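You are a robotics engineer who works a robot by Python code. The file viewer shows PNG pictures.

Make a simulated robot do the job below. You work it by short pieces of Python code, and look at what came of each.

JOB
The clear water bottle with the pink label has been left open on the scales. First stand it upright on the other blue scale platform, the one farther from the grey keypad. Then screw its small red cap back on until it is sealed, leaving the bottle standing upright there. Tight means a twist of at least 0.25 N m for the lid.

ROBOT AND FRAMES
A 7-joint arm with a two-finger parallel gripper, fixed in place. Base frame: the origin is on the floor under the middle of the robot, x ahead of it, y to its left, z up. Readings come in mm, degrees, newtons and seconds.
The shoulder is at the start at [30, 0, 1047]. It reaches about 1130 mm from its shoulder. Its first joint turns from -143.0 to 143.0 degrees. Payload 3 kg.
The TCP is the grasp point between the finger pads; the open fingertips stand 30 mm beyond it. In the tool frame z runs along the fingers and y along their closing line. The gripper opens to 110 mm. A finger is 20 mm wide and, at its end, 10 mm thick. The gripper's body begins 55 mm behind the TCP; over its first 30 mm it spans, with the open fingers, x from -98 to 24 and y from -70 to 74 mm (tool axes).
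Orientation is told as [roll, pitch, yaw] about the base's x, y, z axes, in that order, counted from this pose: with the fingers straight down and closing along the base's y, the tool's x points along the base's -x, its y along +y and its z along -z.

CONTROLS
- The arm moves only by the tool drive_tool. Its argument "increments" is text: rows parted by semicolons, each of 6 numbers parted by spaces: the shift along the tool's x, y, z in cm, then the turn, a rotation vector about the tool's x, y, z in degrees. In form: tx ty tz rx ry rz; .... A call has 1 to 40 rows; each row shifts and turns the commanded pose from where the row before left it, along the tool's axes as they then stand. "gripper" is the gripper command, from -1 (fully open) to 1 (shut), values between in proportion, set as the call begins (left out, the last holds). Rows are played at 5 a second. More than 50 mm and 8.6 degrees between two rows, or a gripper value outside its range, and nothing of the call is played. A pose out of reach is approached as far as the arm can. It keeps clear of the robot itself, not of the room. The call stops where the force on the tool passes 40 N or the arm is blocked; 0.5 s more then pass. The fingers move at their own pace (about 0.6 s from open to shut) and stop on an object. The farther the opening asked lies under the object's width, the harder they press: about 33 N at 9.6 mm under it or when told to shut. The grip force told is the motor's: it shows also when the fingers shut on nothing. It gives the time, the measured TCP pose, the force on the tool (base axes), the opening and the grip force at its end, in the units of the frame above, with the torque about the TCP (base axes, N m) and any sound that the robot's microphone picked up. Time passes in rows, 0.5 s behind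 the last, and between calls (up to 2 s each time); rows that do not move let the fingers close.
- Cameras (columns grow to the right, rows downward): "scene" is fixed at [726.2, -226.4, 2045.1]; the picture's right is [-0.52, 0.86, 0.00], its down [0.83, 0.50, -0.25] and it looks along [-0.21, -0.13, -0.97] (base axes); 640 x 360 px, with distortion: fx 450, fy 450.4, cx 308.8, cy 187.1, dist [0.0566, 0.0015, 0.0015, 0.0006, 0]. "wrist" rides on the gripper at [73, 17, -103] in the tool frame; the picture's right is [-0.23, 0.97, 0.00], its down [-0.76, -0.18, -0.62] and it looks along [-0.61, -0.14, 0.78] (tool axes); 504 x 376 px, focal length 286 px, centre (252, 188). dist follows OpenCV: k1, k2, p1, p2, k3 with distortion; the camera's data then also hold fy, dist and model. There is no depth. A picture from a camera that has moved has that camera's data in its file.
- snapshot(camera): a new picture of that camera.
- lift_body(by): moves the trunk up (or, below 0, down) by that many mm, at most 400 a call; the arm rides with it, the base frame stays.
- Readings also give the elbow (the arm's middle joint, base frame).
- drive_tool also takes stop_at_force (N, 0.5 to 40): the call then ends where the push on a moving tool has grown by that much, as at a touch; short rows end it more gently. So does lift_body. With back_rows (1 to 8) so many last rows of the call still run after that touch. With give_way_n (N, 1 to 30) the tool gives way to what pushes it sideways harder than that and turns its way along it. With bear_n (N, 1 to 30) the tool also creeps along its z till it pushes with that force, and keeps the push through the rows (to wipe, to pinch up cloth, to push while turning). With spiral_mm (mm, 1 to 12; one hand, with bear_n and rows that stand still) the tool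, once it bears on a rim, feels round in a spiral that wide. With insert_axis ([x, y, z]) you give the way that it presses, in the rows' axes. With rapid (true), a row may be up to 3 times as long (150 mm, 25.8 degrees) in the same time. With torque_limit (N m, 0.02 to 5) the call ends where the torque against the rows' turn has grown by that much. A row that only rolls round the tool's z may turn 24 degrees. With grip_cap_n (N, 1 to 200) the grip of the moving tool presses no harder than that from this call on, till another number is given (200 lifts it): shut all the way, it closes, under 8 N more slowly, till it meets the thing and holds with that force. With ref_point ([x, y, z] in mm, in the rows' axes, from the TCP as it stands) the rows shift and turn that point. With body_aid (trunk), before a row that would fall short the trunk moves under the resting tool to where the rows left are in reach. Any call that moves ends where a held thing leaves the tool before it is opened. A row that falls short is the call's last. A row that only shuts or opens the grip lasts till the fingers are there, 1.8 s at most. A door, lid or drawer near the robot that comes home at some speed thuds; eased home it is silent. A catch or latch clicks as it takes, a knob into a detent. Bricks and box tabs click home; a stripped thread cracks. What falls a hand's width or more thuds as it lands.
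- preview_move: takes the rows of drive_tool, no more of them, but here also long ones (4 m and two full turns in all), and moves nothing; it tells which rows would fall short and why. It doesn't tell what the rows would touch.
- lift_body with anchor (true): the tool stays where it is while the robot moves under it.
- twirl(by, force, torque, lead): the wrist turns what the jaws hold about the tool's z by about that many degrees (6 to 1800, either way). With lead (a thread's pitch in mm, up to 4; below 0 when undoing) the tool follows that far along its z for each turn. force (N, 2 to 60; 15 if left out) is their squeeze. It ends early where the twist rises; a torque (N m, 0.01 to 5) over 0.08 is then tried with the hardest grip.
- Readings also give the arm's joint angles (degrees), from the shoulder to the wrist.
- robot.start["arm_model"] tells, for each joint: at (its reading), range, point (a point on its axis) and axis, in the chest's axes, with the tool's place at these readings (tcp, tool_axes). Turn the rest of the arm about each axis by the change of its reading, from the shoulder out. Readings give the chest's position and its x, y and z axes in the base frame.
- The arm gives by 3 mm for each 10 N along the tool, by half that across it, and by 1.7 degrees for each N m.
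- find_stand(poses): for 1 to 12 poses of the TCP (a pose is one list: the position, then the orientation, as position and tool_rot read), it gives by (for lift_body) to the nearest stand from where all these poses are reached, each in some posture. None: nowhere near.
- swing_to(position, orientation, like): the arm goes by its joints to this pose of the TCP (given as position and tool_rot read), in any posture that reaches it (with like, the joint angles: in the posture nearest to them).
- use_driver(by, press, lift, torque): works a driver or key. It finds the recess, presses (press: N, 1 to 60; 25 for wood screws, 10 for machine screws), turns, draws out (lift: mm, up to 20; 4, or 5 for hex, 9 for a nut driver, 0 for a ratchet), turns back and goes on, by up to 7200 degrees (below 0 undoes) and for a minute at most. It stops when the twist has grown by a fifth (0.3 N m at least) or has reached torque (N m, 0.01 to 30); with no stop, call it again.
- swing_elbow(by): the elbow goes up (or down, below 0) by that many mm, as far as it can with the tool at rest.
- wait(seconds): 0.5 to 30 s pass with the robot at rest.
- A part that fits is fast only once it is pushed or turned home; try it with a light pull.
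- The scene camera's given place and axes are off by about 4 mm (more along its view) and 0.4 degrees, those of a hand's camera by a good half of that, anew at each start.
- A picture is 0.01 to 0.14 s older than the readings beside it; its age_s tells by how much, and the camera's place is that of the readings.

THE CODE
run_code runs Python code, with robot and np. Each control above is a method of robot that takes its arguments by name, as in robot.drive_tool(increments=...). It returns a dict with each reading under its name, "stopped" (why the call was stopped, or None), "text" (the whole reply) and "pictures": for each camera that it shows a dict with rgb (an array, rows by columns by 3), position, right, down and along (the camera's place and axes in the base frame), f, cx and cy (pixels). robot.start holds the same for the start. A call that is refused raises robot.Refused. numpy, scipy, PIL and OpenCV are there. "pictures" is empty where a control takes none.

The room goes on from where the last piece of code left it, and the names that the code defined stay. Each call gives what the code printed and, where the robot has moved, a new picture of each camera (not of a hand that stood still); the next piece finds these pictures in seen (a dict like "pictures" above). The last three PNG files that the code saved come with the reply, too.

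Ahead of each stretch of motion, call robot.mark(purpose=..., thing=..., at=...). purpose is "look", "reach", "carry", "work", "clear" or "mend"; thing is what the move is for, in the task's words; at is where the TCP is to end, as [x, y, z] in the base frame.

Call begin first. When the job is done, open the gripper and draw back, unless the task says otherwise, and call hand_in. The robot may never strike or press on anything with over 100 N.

Request:
begin()

```text
The code runs in /workdir/runs/start0.
t: 0.0
position: [223.0, -447.5, 1324.6]
tool_rot: [0.0, 0.0, 0.0]
contact_force: [0.9, 0.2, -0.1]
ft_torque: [0.01, 0.0, -0.02]
width: 110.0
grip_force: 0.0
joint angles: [63.2, 5.7, 2.4, 17.3, -4.5, 31.1, -64.9]
elbow: [124.4, -232.0, 1608.2]
trunk travel left (down, up): [-425.0, 65.0]
chest position: [0.0, 0.3, 1131.0]
chest axes: [[1.0, 0.0004, -0.0002], [-0.0004, 1.0, 0.0001], [0.0002, -0.0001, 1.0]]
at 0 s; pictures: scene, wrist
```

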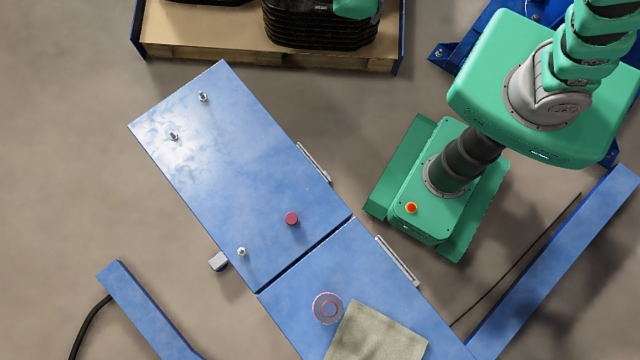

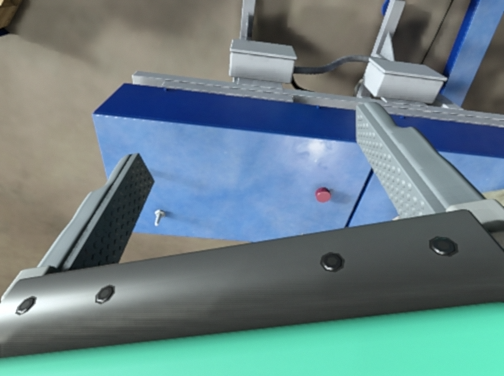

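```python
import numpy as np, cv2
from PIL import Image
s=robot.start
for k,v in s.items():
    if k not in('pictures',): print(k, v)
for c,p in s['pictures'].items():
    print(c,{k:v for k,v in p.items() if k!='rgb'})
im=Image.fromarray(s['pictures']['scene']['rgb']); im.resize((1920,1080),Image.LANCZOS).save('a.png')
im.crop((200,180,460,360)).resize((1560,1080),Image.LANCZOS).save('b.png')
im=Image.fromarray(s['pictures']['wrist']['rgb']); im.resize((1512,1128),Image.LANCZOS).save('c.png')
```

```text
stopped None
text t: 0.0
position: [223.0, -447.5, 1324.6]
tool_rot: [0.0, 0.0, 0.0]
contact_force: [0.9, 0.2, -0.1]
ft_torque: [0.01, 0.0, -0.02]
width: 110.0
grip_force: 0.0
joint angles: [63.2, 5.7, 2.4, 17.3, -4.5, 31.1, -64.9]
elbow: [124.4, -232.0, 1608.2]
trunk travel left (down, up): [-425.0, 65.0]
chest position: [0.0, 0.3, 1131.0]
chest axes: [[1.0, 0.0004, -0.0002], [-0.0004, 1.0, 0.0001], [0.0002, -0.0001, 1.0]]
t 0.0
position [223.0, -447.5, 1324.6]
tool_rot [0.0, 0.0, 0.0]
contact_force [0.9, 0.2, -0.1]
ft_torque [0.01, 0.0, -0.02]
width 110.0
grip_force 0.0
joint angles [63.2, 5.7, 2.4, 17.3, -4.5, 31.1, -64.9]
elbow [124.4, -232.0, 1608.2]
trunk travel left (down, up) [-425.0, 65.0]
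chest position [0.0, 0.3, 1131.0]
chest axes [[1.0, 0.0004, -0.0002], [-0.0004, 1.0, 0.0001], [0.0002, -0.0001, 1.0]]
arm_model {'at': [63.19, 5.74, 2.35, 17.33, -4.49, 31.13, -64.85], 'range': [[-141.0, 141.0], [-24.0, 37.0], [-36.0, 36.0], [-17.0, 37.0], [-164.0, 164.0], [-39.0, 39.0], [-172.0, 172.0]], 'point': [[29.8, 0.1, -83.5], [39.4, -19.1, 143.6], [56.0, -58.5, 281.1], [121.9, -233.4, 478.3], [152.4, -298.4, 482.5], [222.1, -446.8, 391.1], [222.1, -446.8, 331.1]], 'axis': [[0.0002, -0.0001, -1.0], [2.6776, 1.3529, 0.0005], [0.8616, -1.705, -0.592], [3.6018, 1.7112, 0.3139], [0.4242, -0.9037, 0.0589], [2.7157, 1.2748, 0.0009], [0.0001, 0.0005, -1.0]], 'slides': [False, False, False, False, False, False, False], 'tcp': [222.1, -446.7, 196.1], 'tool_axes': [[-1.0, 0.0001, -0.0001], [0.0001, 1.0, 0.0005], [0.0001, 0.0005, -1.0]]}
scene {'position': array([ 726.2, -226.4, 2045.1]), 'right': array([-0.5154,  0.8569,  0.    ]), 'down': array([ 0.8307,  0.4996, -0.2455]), 'along': array([-0.2103, -0.1265, -0.9694]), 'f': 450.0, 'cx': 308.8, 'cy': 187.1, 'fy': 450.4, 'dist': array([0.0566, 0.0015, 0.0015, 0.0006, 0.    ]), 'model': 'radial', 'age_s': 0.082}
wrist {'position': array([ 149.8, -431.5, 1427.5]), 'right': array([0.2268, 0.9739, 0.0011]), 'down': array([ 0.7621, -0.1781,  0.6225]), 'along': array([ 0.6065, -0.1404, -0.7826]), 'f': 286.5, 'cx': 252.0, 'cy': 188.0, 'age_s': 0.096}
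at 0 s; pictures: a.png, b.png, c.png
```

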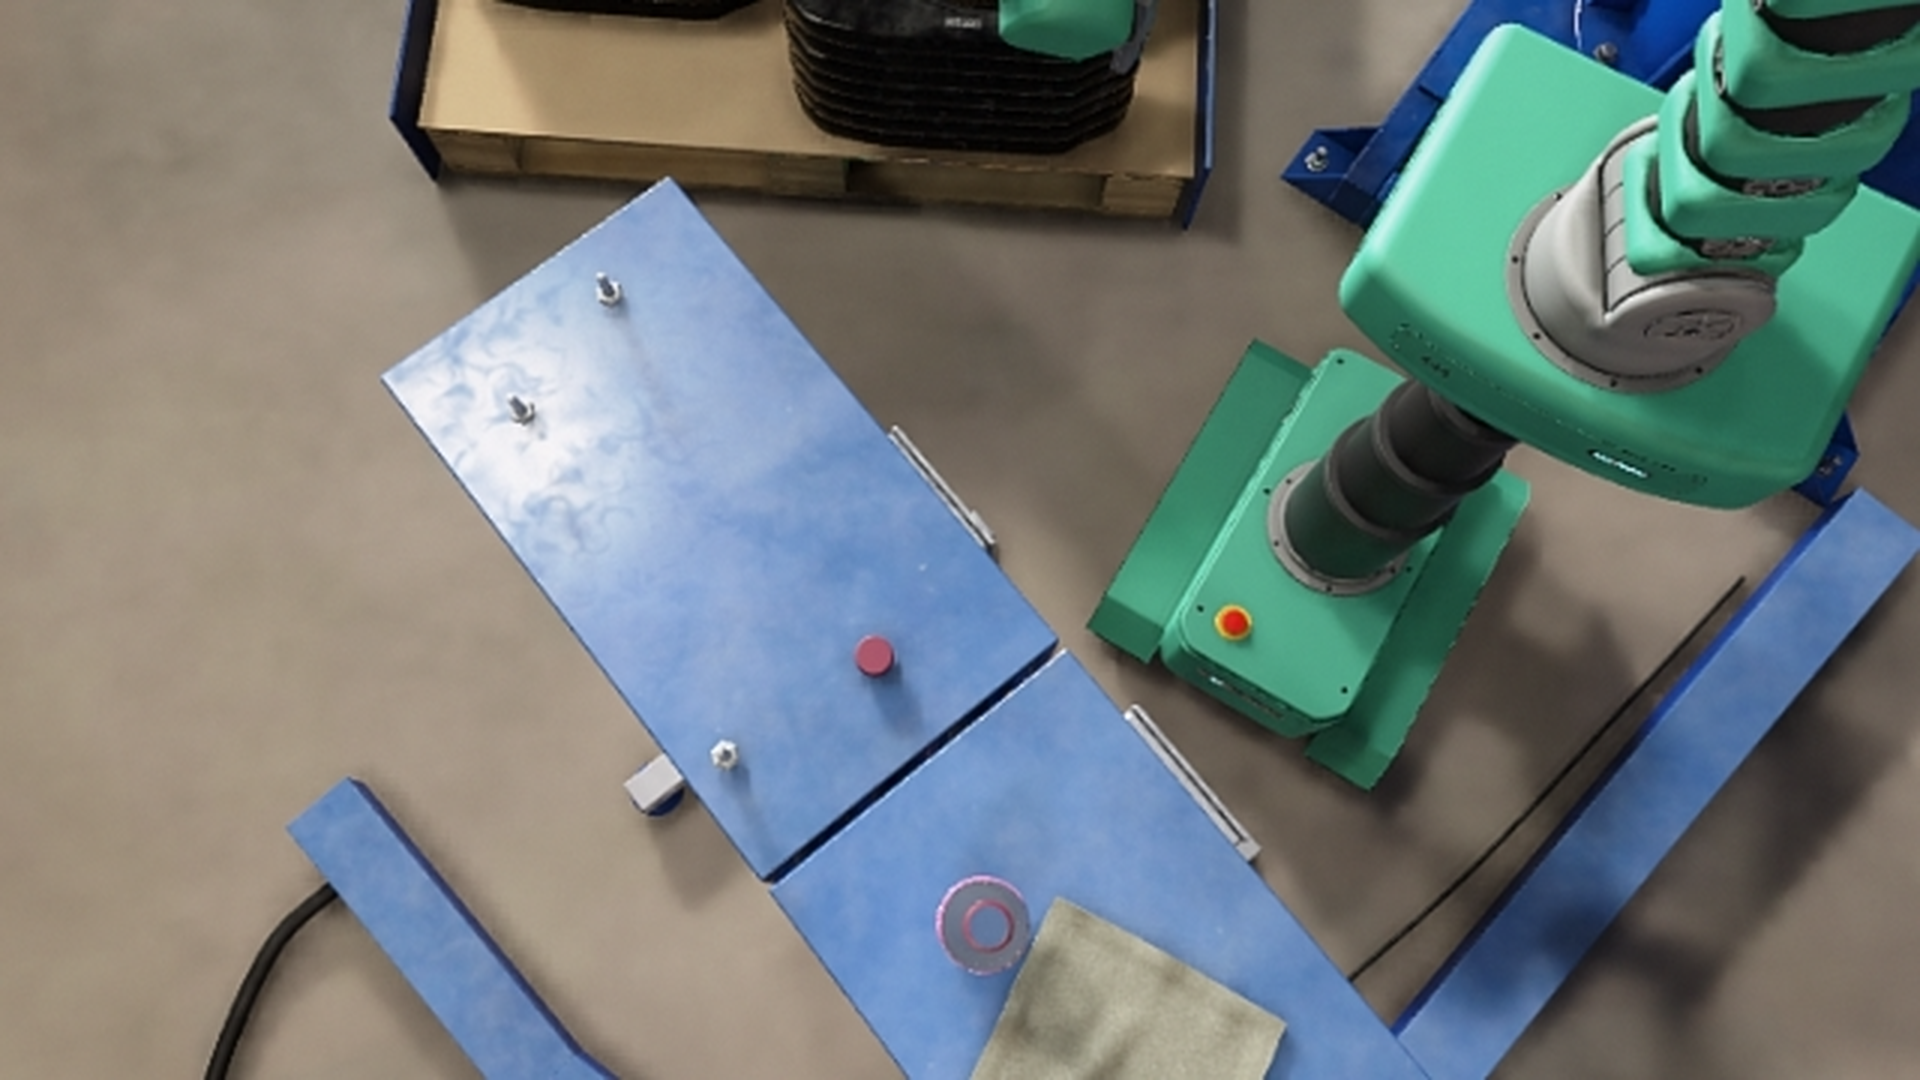

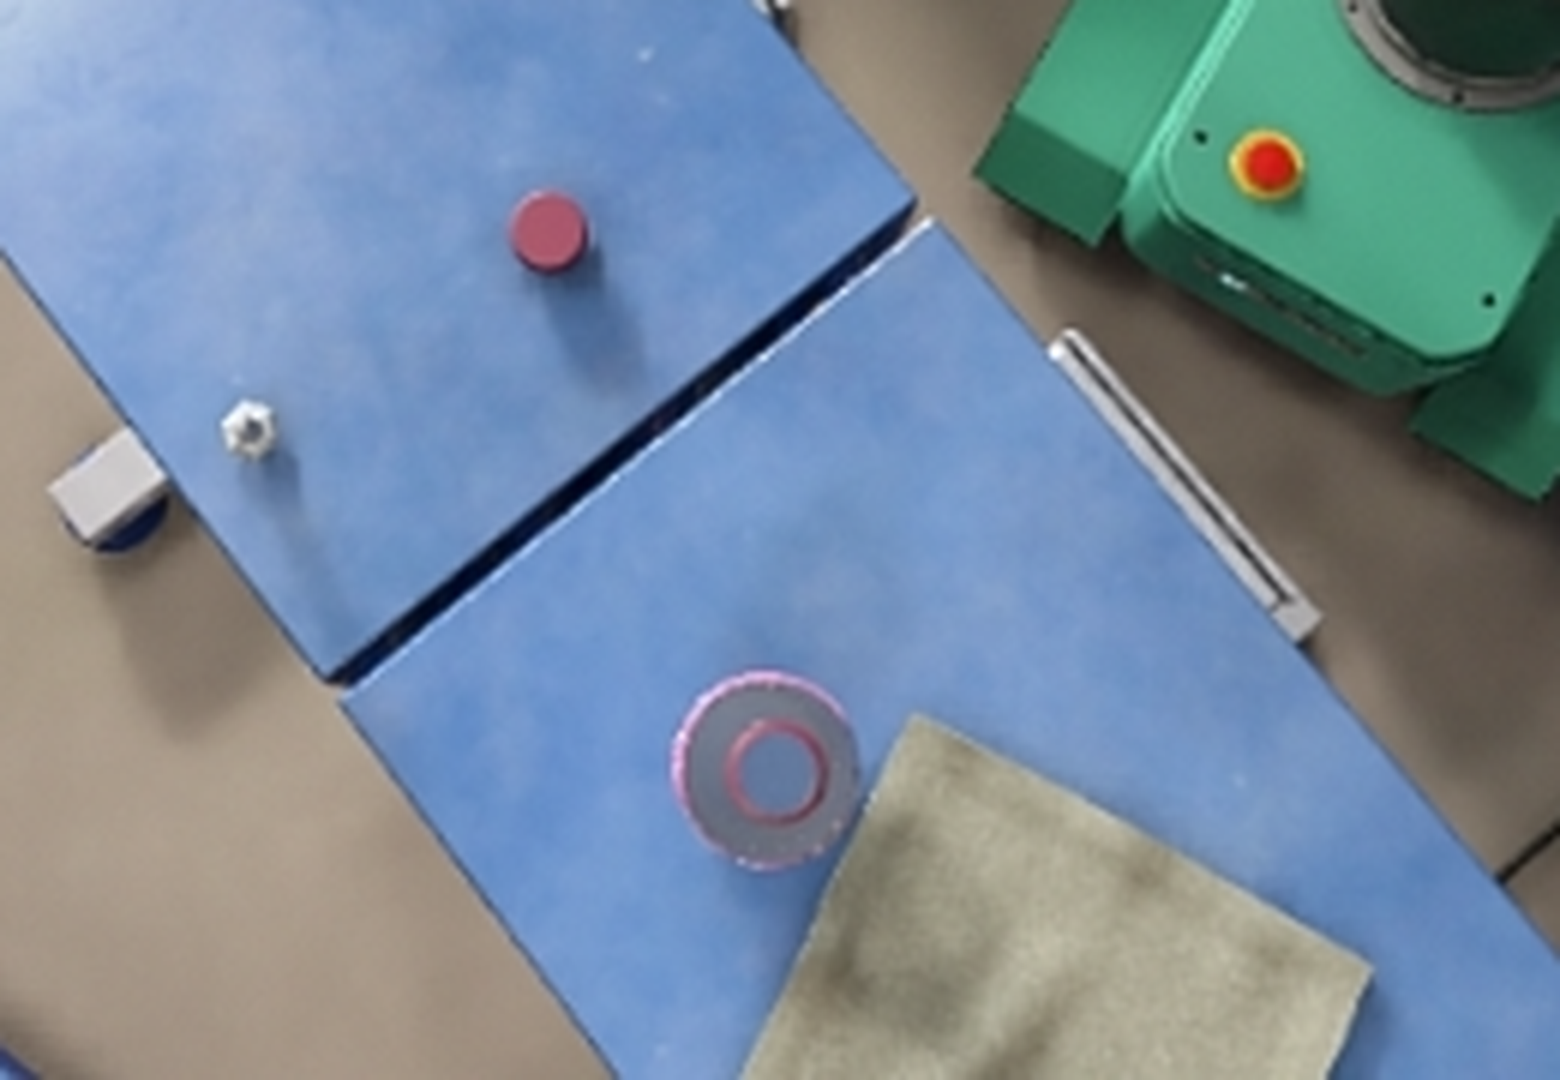

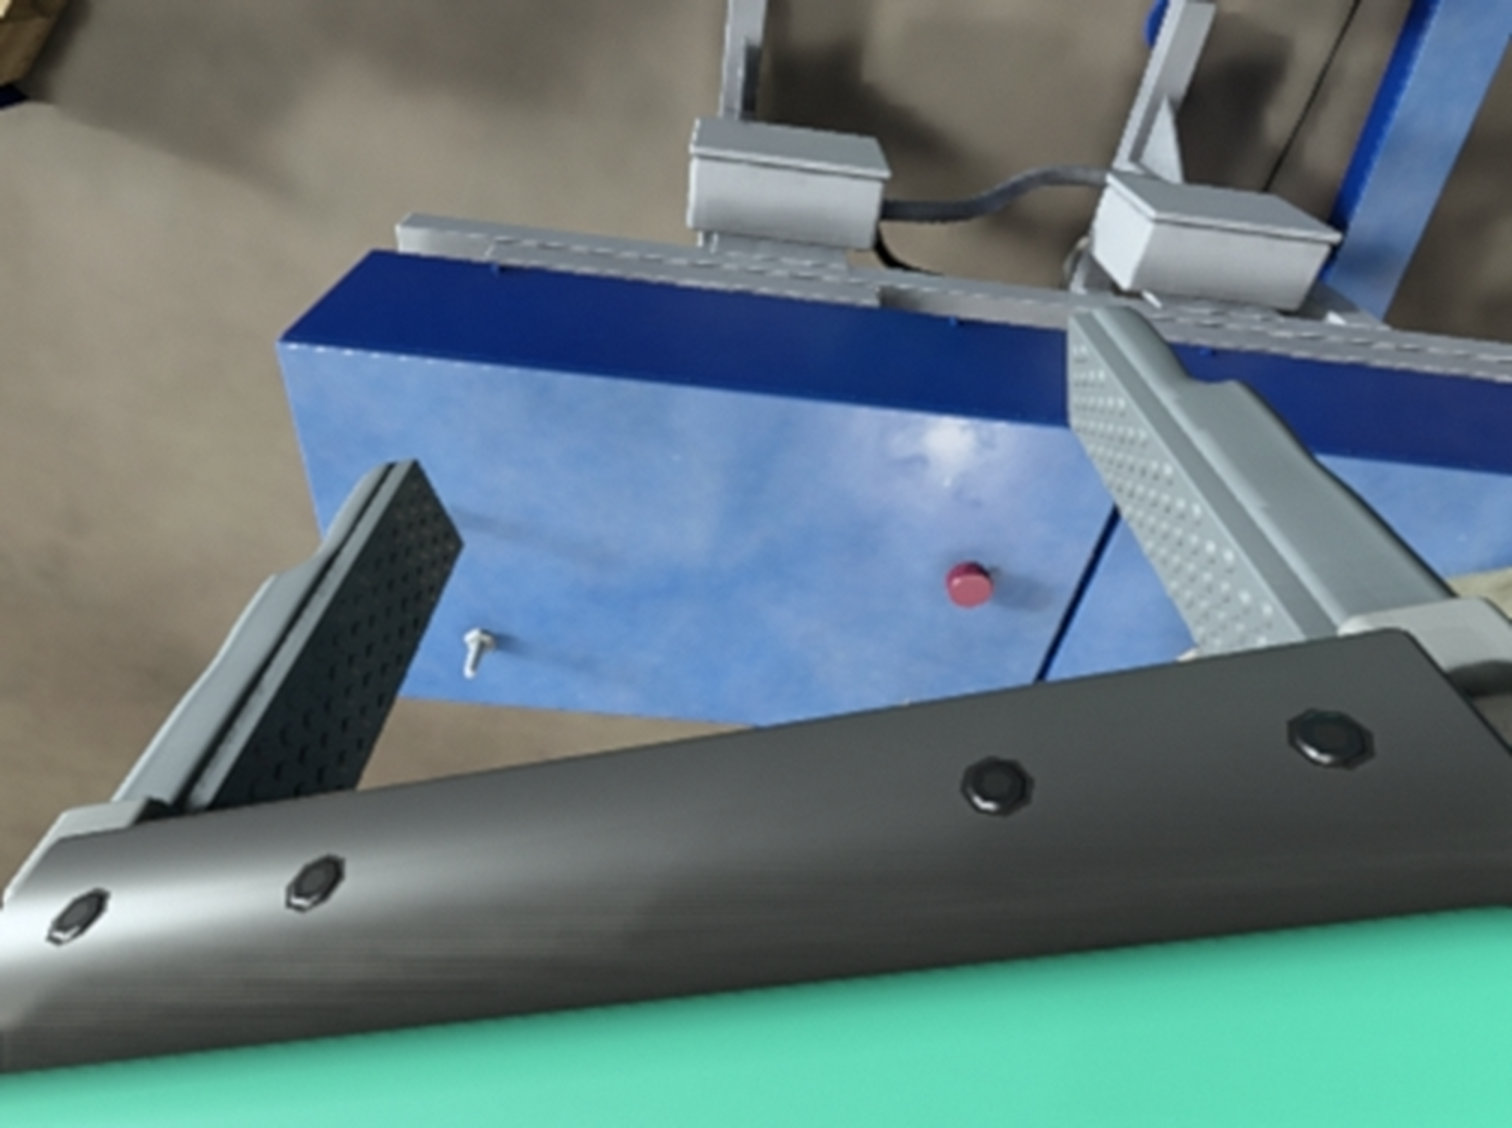

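```python
def ray(p,u,v):
    if 'dist' in p and p.get('dist') is not None:
        K=np.array([[p['f'],0,p['cx']],[0,p.get('fy',p['f']),p['cy']],[0,0,1]])
        x,y=cv2.undistortPoints(np.array([[[u,v]]],float),K,np.array(p['dist'],float))[0,0]
    else:
        x,y=(u-p['cx'])/p['f'],(v-p['cy'])/p['f']
    d=np.array(p['along'])+x*np.array(p['right'])+y*np.array(p['down'])
    return np.array(p['position'],float),d/np.linalg.norm(d)
def onz(p,u,v,z):
    o,d=ray(p,u,v); return o+d*(z-o[2])/d[2]
def tri(*obs):
    A=np.zeros((3,3));b=np.zeros(3);rs=[]
    for p,u,v in obs:
        o,d=ray(p,u,v);M=np.eye(3)-np.outer(d,d);A+=M;b+=M@o;rs.append((o,M))
    X=np.linalg.solve(A,b)
    return X.round(1),[round(float(np.linalg.norm(M@(X-o))),1) for o,M in rs]
def proj(p,X):
    X=np.atleast_2d(np.array(X,float))-np.array(p['position'])
    c=np.stack([X@np.array(p['right']),X@np.array(p['down']),X@np.array(p['along'])],1)
    K=np.array([[p['f'],0,p['cx']],[0,p.get('fy',p['f']),p['cy']],[0,0,1]])
    d=np.array(p['dist'],float) if p.get('dist') is not None else np.zeros(5)
    return cv2.projectPoints(c,np.zeros(3),np.zeros(3),K,d)[0][:,0]
S0=s['pictures']['scene'];W0=s['pictures']['wrist']
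def c3(x,y): return (x+.5)/3-.5,(y+.5)/3-.5
print('cap',tri((S0,*c3(874,655)),(W0,*c3(969,589))))
print('corner',tri((S0,*c3(668,178)),(W0,*c3(279,343))))
print('bolt',tri((S0,*c3(522,412)),(W0,*c3(479,638))))
print('bolt tip',tri((S0,*c3(513,400)),(W0,*c3(470,673))))
for n,uv in dict(c1=(668,178),c2=(382,378),c3=(766,879),c4=(1057,640),d1=(1066,650),d2=(773,888),bolt1=(608,293),bolt2=(522,412),bolt3=(724,755),cap=(874,655),bot=(983,925),cl1=(1058,898),cl2=(1286,1025),cl3=(975,1078)).items():
    print(n,[onz(S0,*c3(*uv),z).round(0) for z in (750,850,950)])
```

```text
cap (array([ 578.7, -369.4,  946.7]), [2.6, 2.6])
corner (array([ 297.7, -760.7,  935.6]), [1.9, 1.9])
bolt (array([ 551.1, -744.5,  936.8]), [2.7, 2.7])
bolt tip (array([ 551.8, -740.7,  974.4]), [3.8, 3.8])
c1 [array([ 227., -848.,  750.]), array([ 266., -800.,  850.]), array([ 304., -752.,  950.])]
c2 [array([ 565., -970.,  750.]), array([ 578., -912.,  850.]), array([ 590., -855.,  950.])]
c3 [array([ 783., -368.,  750.]), array([ 778., -357.,  850.]), array([ 774., -346.,  950.])]
c4 [array([ 447., -247.,  750.]), array([ 469., -245.,  850.]), array([ 490., -244.,  950.])]
d1 [array([ 451., -235.,  750.]), array([ 472., -234.,  850.]), array([ 494., -233.,  950.])]
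d2 [array([ 786., -358.,  750.]), array([ 782., -348.,  850.]), array([ 777., -337.,  950.])]
bolt1 [array([ 369., -828.,  750.]), array([ 397., -781.,  850.]), array([ 424., -735.,  950.])]
bolt2 [array([ 522., -828.,  750.]), array([ 538., -782.,  850.]), array([ 554., -735.,  950.])]
bolt3 [array([ 707., -464.,  750.]), array([ 709., -446.,  850.]), array([ 710., -427.,  950.])]
cap [array([ 552., -392.,  750.]), array([ 565., -379.,  850.]), array([ 579., -366.,  950.])]
bot [array([ 714., -174.,  750.]), array([ 715., -178.,  850.]), array([ 716., -182.,  950.])]
cl1 [array([ 658., -127.,  750.]), array([ 663., -134.,  850.]), array([ 668., -142.,  950.])]
cl2 [array([647., 103., 750.]), array([653.,  77., 850.]), array([659.,  52., 950.])]
cl3 [array([ 831., -114.,  750.]), array([ 823., -123.,  850.]), array([ 815., -131.,  950.])]
at 0 s; pictures: none, as the robot has not moved
```

```python
from scipy.spatial.transform import Rotation as Rot
R0=np.diag([-1.,1,-1])
def Rm(rpy): return Rot.from_euler('xyz',rpy,degrees=True).as_matrix()@R0
def avg(cam,n=6):
    ps=[robot.snapshot(camera=cam)['pictures'][cam] for _ in range(n)]
    p=dict(ps[-1]);p['rgb']=np.mean([q['rgb'].astype(float) for q in ps],0).round().astype(np.uint8);return p
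def crop(p,box,k,name):
    im=Image.fromarray(p['rgb']).crop(box);im=im.resize((im.width*k,im.height*k),Image.BICUBIC);im.save(name);return im
def rows_from(poses):
    out=[]
    for (p0,Ra),(p1,Rb) in zip(poses[:-1],poses[1:]):
        t=Ra.T@(p1-p0)/10; r=Rot.from_matrix(Ra.T@Rb).as_rotvec(degrees=True)
        out.append(' '.join('%.4f'%x for x in (*t,*r)))
    return '; '.join(out)
def ease(n):
    t=np.linspace(0,1,n+1); return .5-.5*np.cos(np.pi*t)
def line(p0,r0,p1,r1,n=None,v=42,w=7.5):
    p0,p1,r0,r1=[np.array(a,float) for a in (p0,p1,r0,r1)]
    if n is None: n=max(2,int(np.ceil(1.571*max(np.linalg.norm(p1-p0)/v,np.linalg.norm(r1-r0)/w))))
    return [(p0+(p1-p0)*e,Rm(r0+(r1-r0)*e)) for e in ease(n)]
def show(r):
    print(r['text'])
S0=avg('scene',10);W0=avg('wrist',6)
crop(S0,(300,280,360,340),16,'a.png');crop(S0,(272,198,312,238),20,'b.png')
rows=rows_from(line(s['position'],[0,0,0],[590,-195,1260],[0,0,0]))
print(robot.preview_move(increments=rows)['text'])
print(robot.find_stand(poses=[[717,-185,1130,0,0,0],[520,-590,1130,0,0,0],[579,-369,965,0,0,90],[520,-590,1160,0,0,110]]))
```

```text
every row is in reach
{'stopped': None, 'text': 'by: None', 'by': None, 'pictures': {}}
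at 0 s; pictures: scene, wrist, a.png, b.png
```

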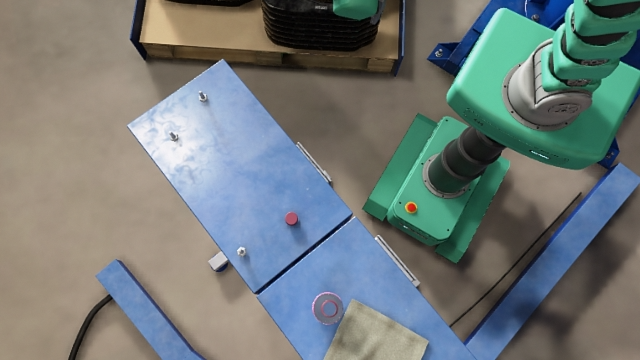

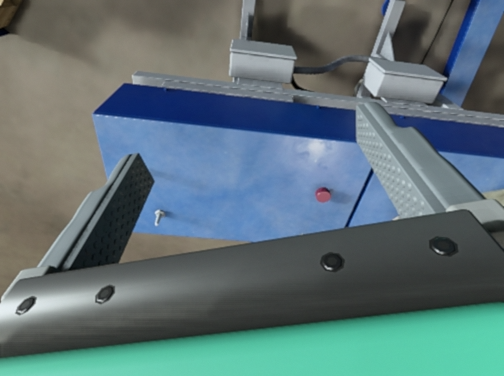

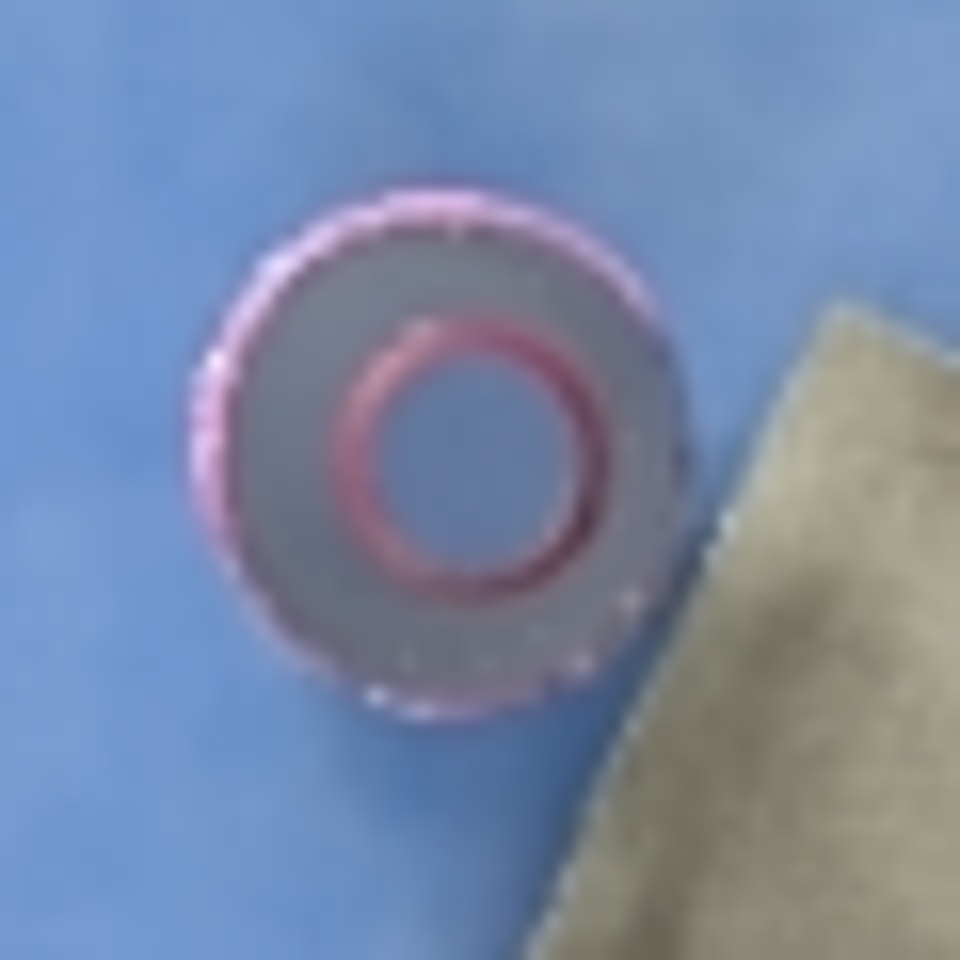

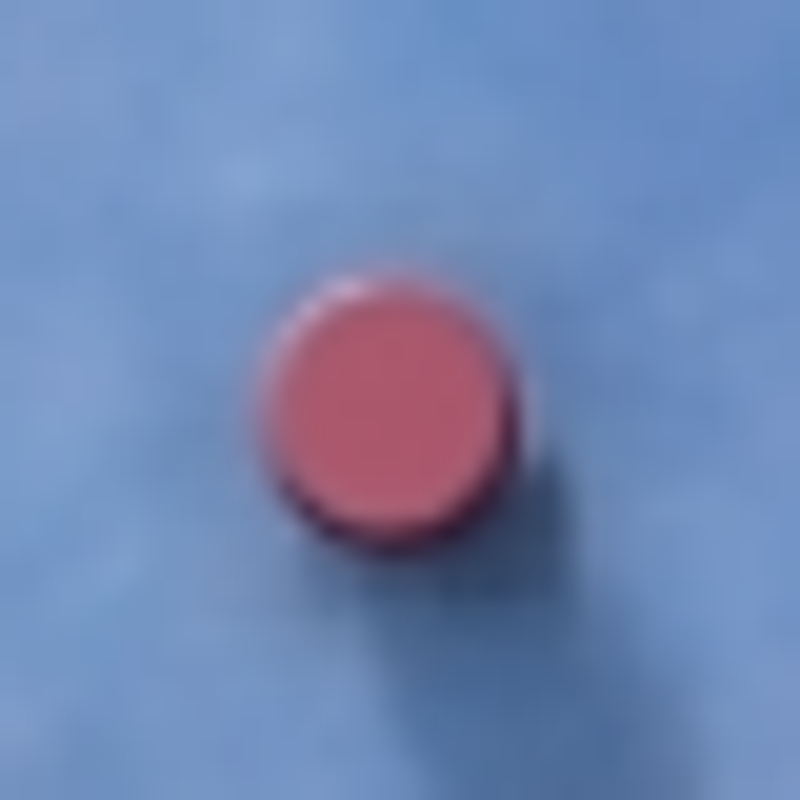

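```python
for P in [[717,-185,1130,0,0,0],[717,-185,1180,0,0,0],[717,-185,1100,0,0,0],[520,-590,1130,0,0,0],[579,-369,965,0,0,90],[579,-369,965,0,0,0],[579,-369,965,0,0,-90],[520,-590,1160,0,0,110],[520,-590,1160,0,0,90],[520,-590,1160,0,0,-90],[520,-590,1160,0,0,180]]:
    print(P,robot.find_stand(poses=[P])['text'],'|',robot.preview_move(increments=rows_from([(np.array(s['position']),Rm([0,0,0])),(np.array(P[:3],float),Rm(P[3:]))]))['text'])
```

```text
[717, -185, 1130, 0, 0, 0] by: 0.0 | every row is in reach
[717, -185, 1180, 0, 0, 0] by: 0.0 | every row is in reach
[717, -185, 1100, 0, 0, 0] by: 0.0 | every row is in reach
[520, -590, 1130, 0, 0, 0] by: None | would fall short: row 1 (row 1: joint 6 at its end (1 is at the shoulder); short by 30.0 mm and 0.0 degrees; no clear posture reaches the last pose from here; it does with the tool turned by [-15.0, 0.0, 0.0] degrees about the base axes; with body_aid the robot looks for a place from which the rows are in reach)
[579, -369, 965, 0, 0, 90] by: 0.0 | every row is in reach
[579, -369, 965, 0, 0, 0] by: 0.0 | every row is in reach
[579, -369, 965, 0, 0, -90] by: 0.0 | every row is in reach
[520, -590, 1160, 0, 0, 110] by: None | would fall short: row 1 (row 1: joint 6 at its end (1 is at the shoulder); short by 45.0 mm and 13.0 degrees; no clear posture reaches the last pose from here; it does with the tool turned by [-6.0, -14.0, 0.0] degrees about the base axes; with body_aid the robot looks for a place from which the rows are in reach)
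[520, -590, 1160, 0, 0, 90] by: None | would fall short: row 1 (row 1: joint 6 at its end (1 is at the shoulder); short by 46.0 mm and 11.0 degrees; no clear posture reaches the last pose from here; it does with the tool turned by [0.0, -15.0, 0.0] degrees about the base axes; with body_aid the robot looks for a place from which the rows are in reach)
[520, -590, 1160, 0, 0, -90] by: None | would fall short: row 1 (row 1: joint 6 at its end (1 is at the shoulder); short by 45.0 mm and 11.0 degrees; no clear posture reaches the last pose from here; it does with the tool turned by [0.0, -15.0, 0.0] degrees about the base axes; with body_aid the robot looks for a place from which the rows are in reach)
[520, -590, 1160, 0, 0, 180] by: None | would fall short: row 1 (row 1: joint 6, 7 at its end (1 is at the shoulder); short by 101.0 mm and 50.0 degrees; no clear posture reaches the last pose from here; it does with the tool turned by [0.0, -15.0, 0.0] degrees about the base axes; with body_aid the robot looks for a place from which the rows are in reach)
at 0 s; pictures: scene, wrist
```

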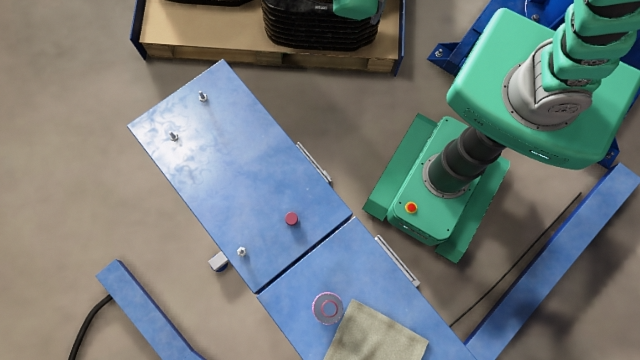

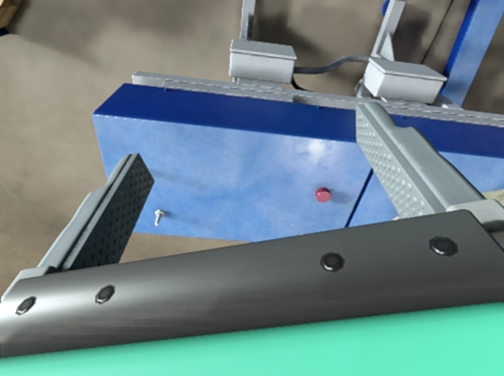

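```python
def pv(P,cur=None):
    cur=cur or (np.array(s['position']),Rm([0,0,0]))
    return robot.preview_move(increments=rows_from([cur,(np.array(P[:3],float),Rm(P[3:]))]))['text'][:130]
for xy in [(717,-185),(475,-530),(460,-520),(680,-190),(590,-195)]:
    for z in (1100,1150,1190,1220,1260):
        print(xy,z,pv([*xy,z,0,0,0]))
```

```text
(717, -185) 1100 every row is in reach
(717, -185) 1150 every row is in reach
(717, -185) 1190 every row is in reach
(717, -185) 1220 every row is in reach
(717, -185) 1260 would fall short: row 1 (row 1: joint 6 at its end (1 is at the shoulder); short by 37.0 mm and 0.0 degrees; the last pose is in r
(475, -530) 1100 every row is in reach
(475, -530) 1150 every row is in reach
(475, -530) 1190 every row is in reach
(475, -530) 1220 every row is in reach
(475, -530) 1260 every row is in reach
(460, -520) 1100 every row is in reach
(460, -520) 1150 every row is in reach
(460, -520) 1190 every row is in reach
(460, -520) 1220 every row is in reach
(460, -520) 1260 every row is in reach
(680, -190) 1100 every row is in reach
(680, -190) 1150 every row is in reach
(680, -190) 1190 every row is in reach
(680, -190) 1220 every row is in reach
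(680, -190) 1260 every row is in reach
(590, -195) 1100 every row is in reach
(590, -195) 1150 every row is in reach
(590, -195) 1190 every row is in reach
(590, -195) 1220 every row is in reach
(590, -195) 1260 every row is in reach
at 0 s; pictures: scene, wrist
```

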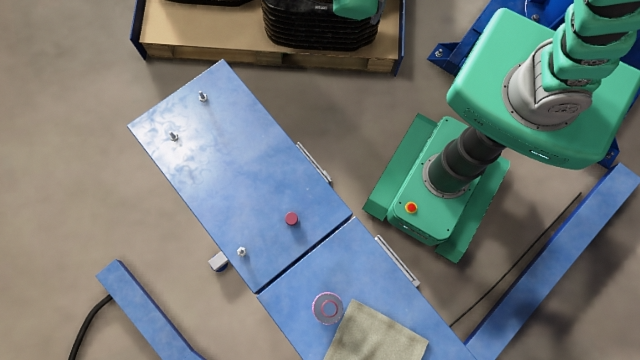

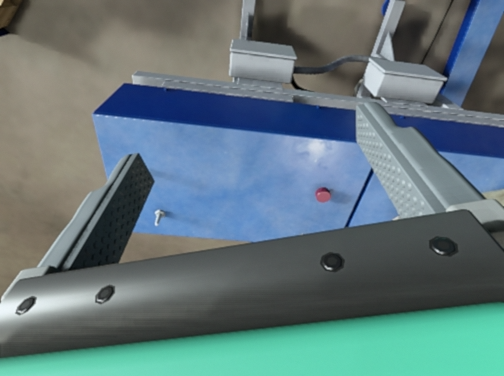

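```python
def gv(w): return 1-2*w/110
robot.mark(purpose='reach',thing='clear water bottle with the pink label',at=[620,-200,1245])
r=robot.drive_tool(increments=rows_from(line(s['position'],[0,0,0],[620,-200,1245],[0,0,0])),gripper=gv(70))
show(r)
W1=avg('wrist');S1=avg('scene')
crop(W1,(0,0,504,376),3,'a.png')
```

```text
t: 4.8
position: [618.0, -199.4, 1247.2]
tool_rot: [0.0, 0.0, 0.0]
contact_force: [-0.3, 0.6, -0.8]
ft_torque: [-0.02, 0.03, -0.01]
width: 70.0
grip_force: 0.0
joint angles: [35.8, 13.8, -10.7, 9.7, 16.1, 32.6, -19.1]
elbow: [392.4, -124.9, 1517.2]
joints allow a turn about the tool's z of: [190.0, -160.0]
trunk travel left (down, up): [-425.0, 65.0]
chest position: [0.3, 0.3, 1131.0]
chest axes: [[1.0, 0.0002, -0.0005], [-0.0002, 1.0, 0.0001], [0.0005, -0.0001, 1.0]]
at 5 s; pictures: scene, wrist, a.png
```

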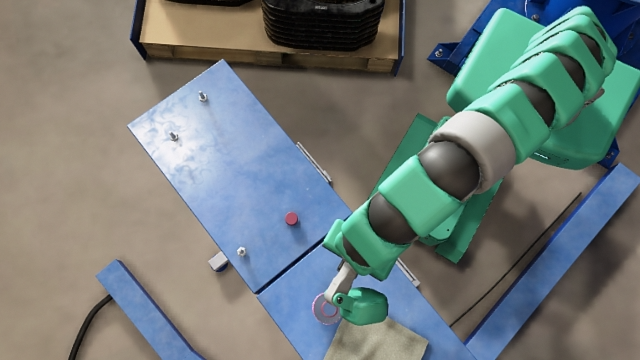

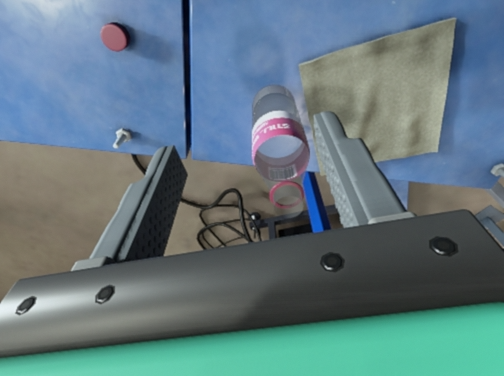

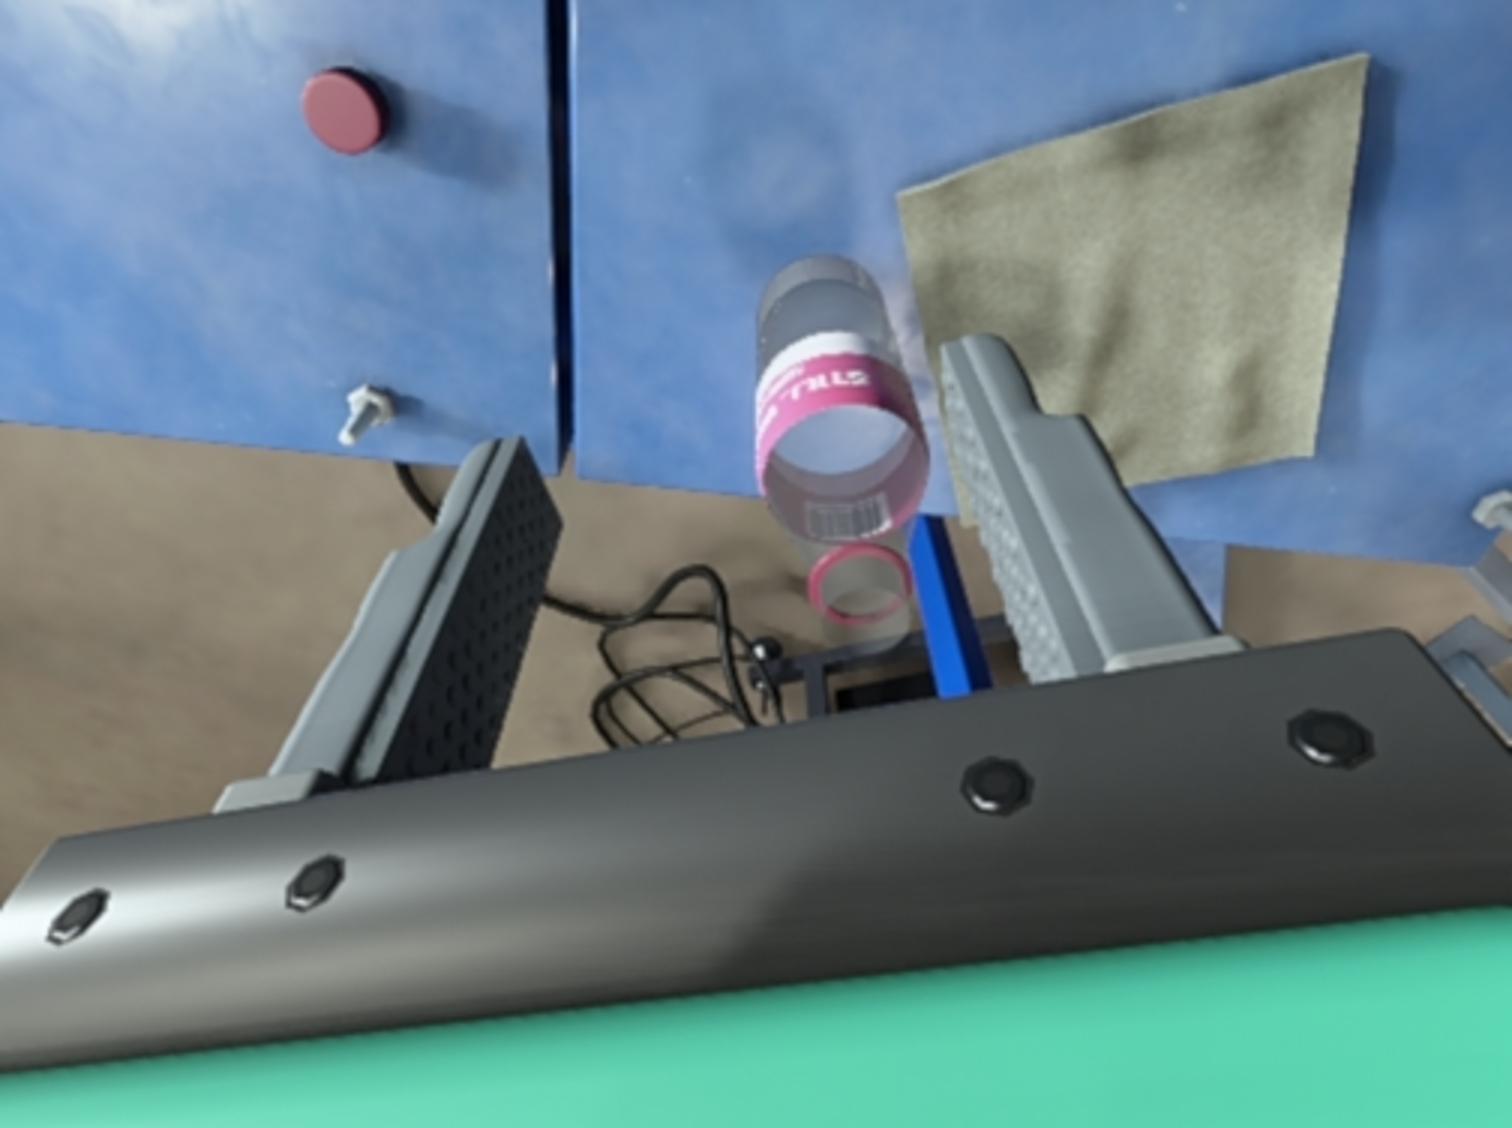

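```python
W1=avg('wrist',12)
crop(W1,(235,75,325,230),8,'a.png');crop(W1,(262,170,312,225),20,'b.png');crop(W1,(92,14,140,60),20,'c.png')
print({k:v for k,v in W1.items() if k!='rgb'})
print('ring',tri((S0,300+471/16-.5,280+460/16-.5),(W1,*c3(860,583))))
print('cap',tri((S0,272+388/20-.5,198+408/20-.5),(W1,*c3(342,112)),(W0,*c3(969,589))))
print('cap',tri((W1,*c3(342,112)),(W0,*c3(969,589))))
print('bolt3',tri((S0,*c3(724,755)),(W1,*c3(371,403))))
print('c3',tri((S0,*c3(766,879)),(W1,*c3(557,475))))
print('d2',tri((S0,*c3(773,888)),(W1,*c3(577,478))))
print('cl1',tri((S0,*c3(1058,898)),(W1,*c3(897,193))))
print('cl2',tri((S0,*c3(1286,1025)),(W1,*c3(1368,54))))
```

```text
{'position': array([ 546.4, -184.9, 1350. ]), 'right': array([ 2.286e-01,  9.735e-01, -1.000e-04]), 'down': array([ 0.7615, -0.1788,  0.623 ]), 'along': array([ 0.6065, -0.1424, -0.7822]), 'f': 286.5, 'cx': 252.0, 'cy': 188.0, 'age_s': 0.098}
ring (array([ 716.4, -189.9, 1149.2]), [2.7, 2.7])
cap (array([ 579.2, -370.3,  948.2]), [3.4, 2.3, 1.8])
cap (array([ 580.4, -372.4,  946.6]), [0.8, 0.8])
bolt3 (array([ 709.1, -429. ,  946. ]), [1.4, 1.4])
c3 (array([ 772.7, -348.6,  947.5]), [2.9, 2.9])
d2 (array([ 776.1, -339.3,  948.2]), [1.8, 1.8])
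cl1 (array([ 667.9, -145.1,  943. ]), [3.6, 3.6])
cl2 (array([659.5,  54.4, 932.9]), [2.3, 2.3])
at 5 s; pictures: a.png, b.png, c.png
```

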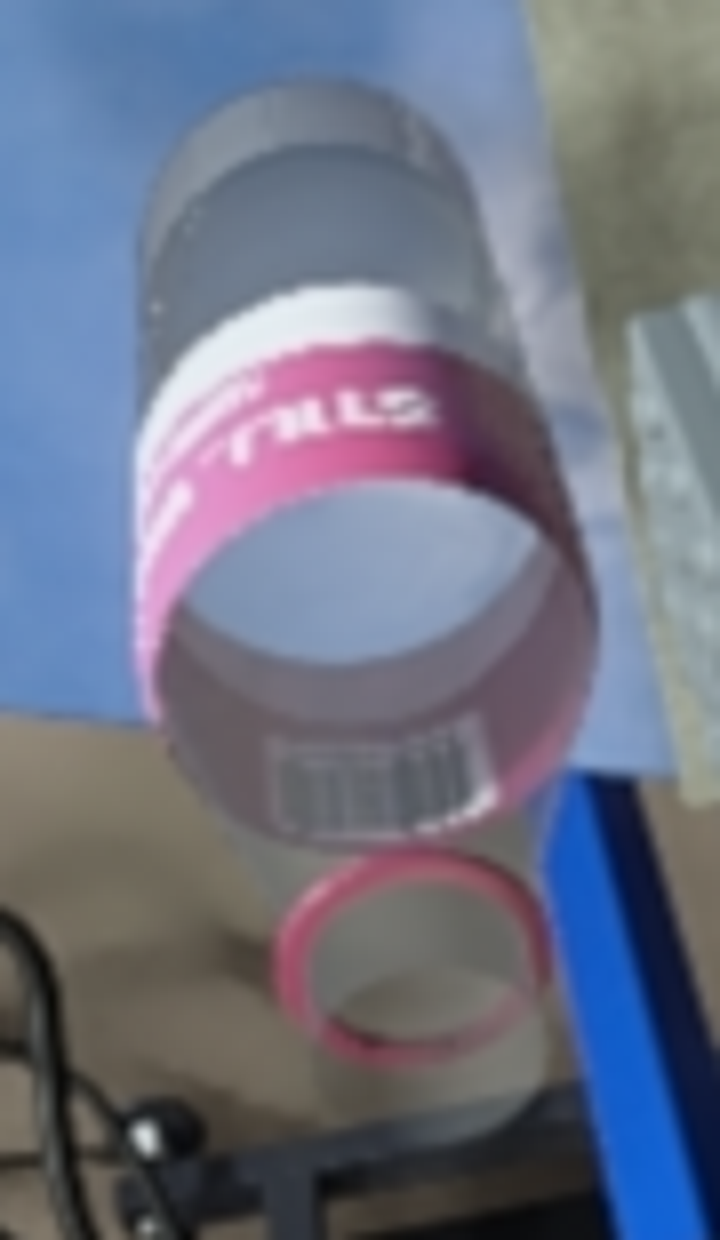

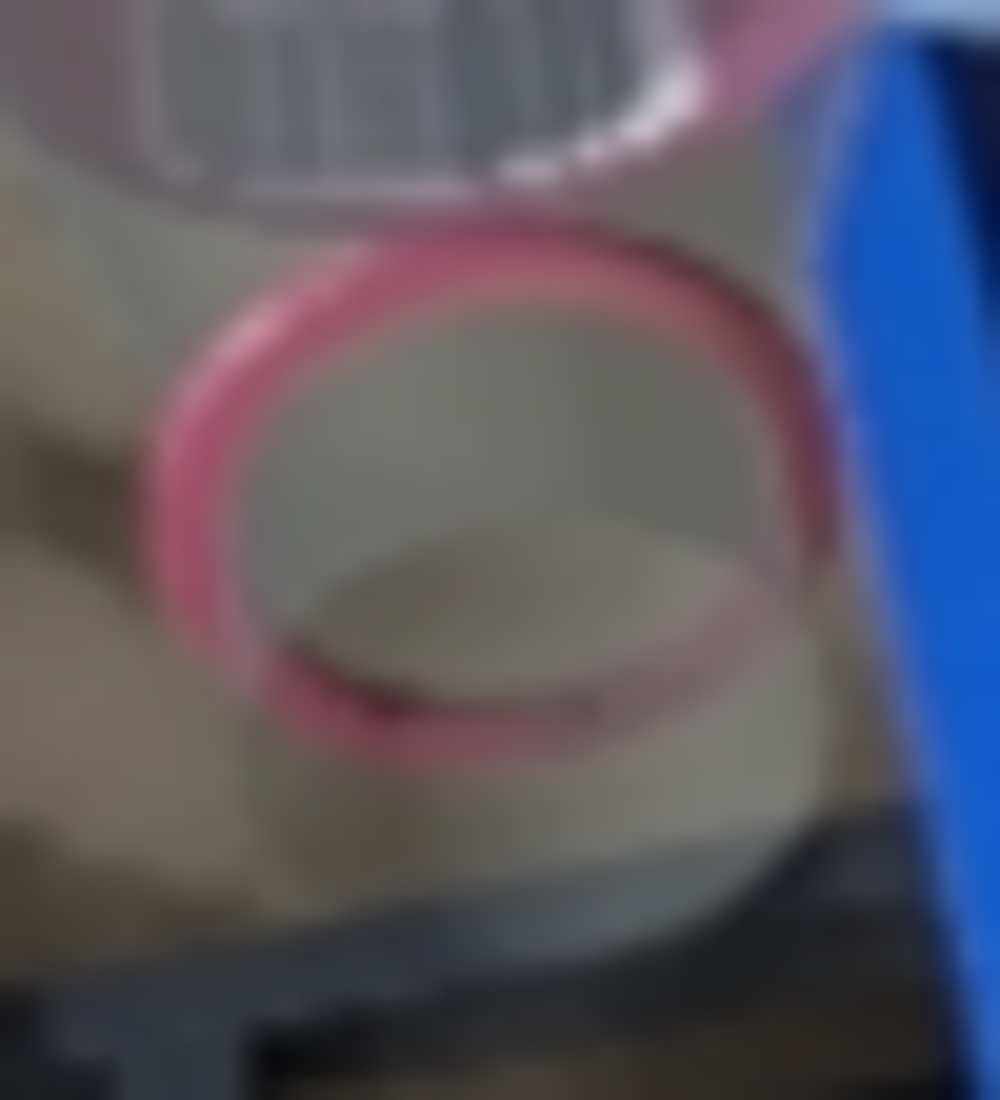

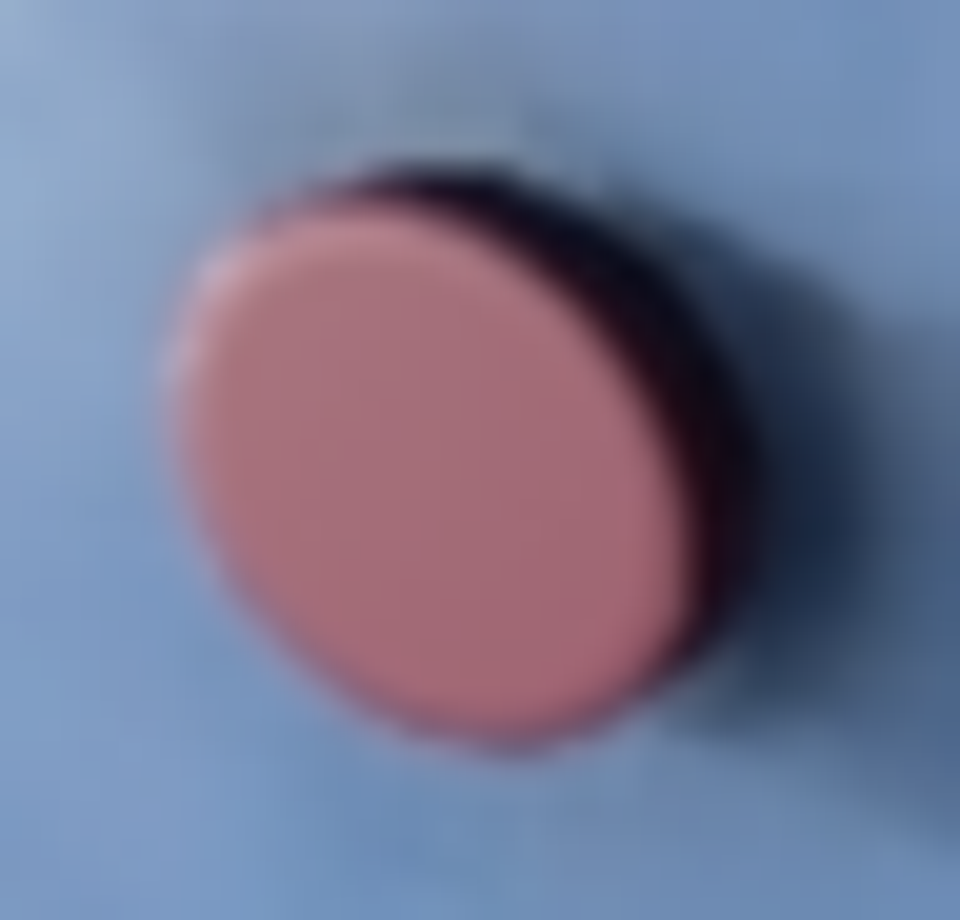

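```python
def circ(c,rad,n=72):
    a=np.linspace(0,2*np.pi,n);return np.array(c)+rad*np.stack([np.cos(a),np.sin(a),0*a],1)
def overlay(p,box,k,curves,name,pts=()):
    im=np.array(Image.fromarray(p['rgb']).crop(box).resize(((box[2]-box[0])*k,(box[3]-box[1])*k),Image.BICUBIC))
    for C in curves:
        uv=(proj(p,C)-box[:2]+.5)*k
        cv2.polylines(im,[uv.round().astype(np.int32)],False,(0,255,0),1,cv2.LINE_AA)
    for X in pts:
        uv=((proj(p,X)-box[:2]+.5)*k)[0]
        cv2.circle(im,tuple(int(round(x)) for x in uv),3,(255,255,0),-1)
    Image.fromarray(im).save(name)
r1=robot.snapshot(camera='wrist');print(r1['text'])
P1=np.array([618.0,-199.4,1247.2])
print('cam in tool W0',R0.T@(W0['position']-np.array(s['position'])),'W1',R0.T@(W1['position']-P1))
def pad(P,Rt,w,sg): return np.array([P+Rt@np.array(q) for q in [(10,sg*w/2,-20),(10,sg*w/2,30),(-10,sg*w/2,30),(-10,sg*w/2,-20)]])
overlay(W1,(100,90,400,280),5,[pad(P1,R0,70,1),pad(P1,R0,70,-1)],'a.png')
overlay(W0,(50,80,450,280),4,[pad(np.array(s['position']),R0,110,1),pad(np.array(s['position']),R0,110,-1)],'b.png')
c=onz(W1,262+492/20-.5,170+497/20-.5,1149);print(c)
overlay(W1,(235,75,325,230),8,[circ(c,16),circ(c+[0,0,14],13),circ([c[0],c[1],935],33),circ([c[0],c[1],1090],33)],'c.png')
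```

```text
taken
cam in tool W0 [  73.2   16.  -102.9] W1 [  71.6   14.5 -102.8]
[ 716.58123216 -192.87674901 1149.        ]
at 5 s; pictures: a.png, b.png, c.png
```

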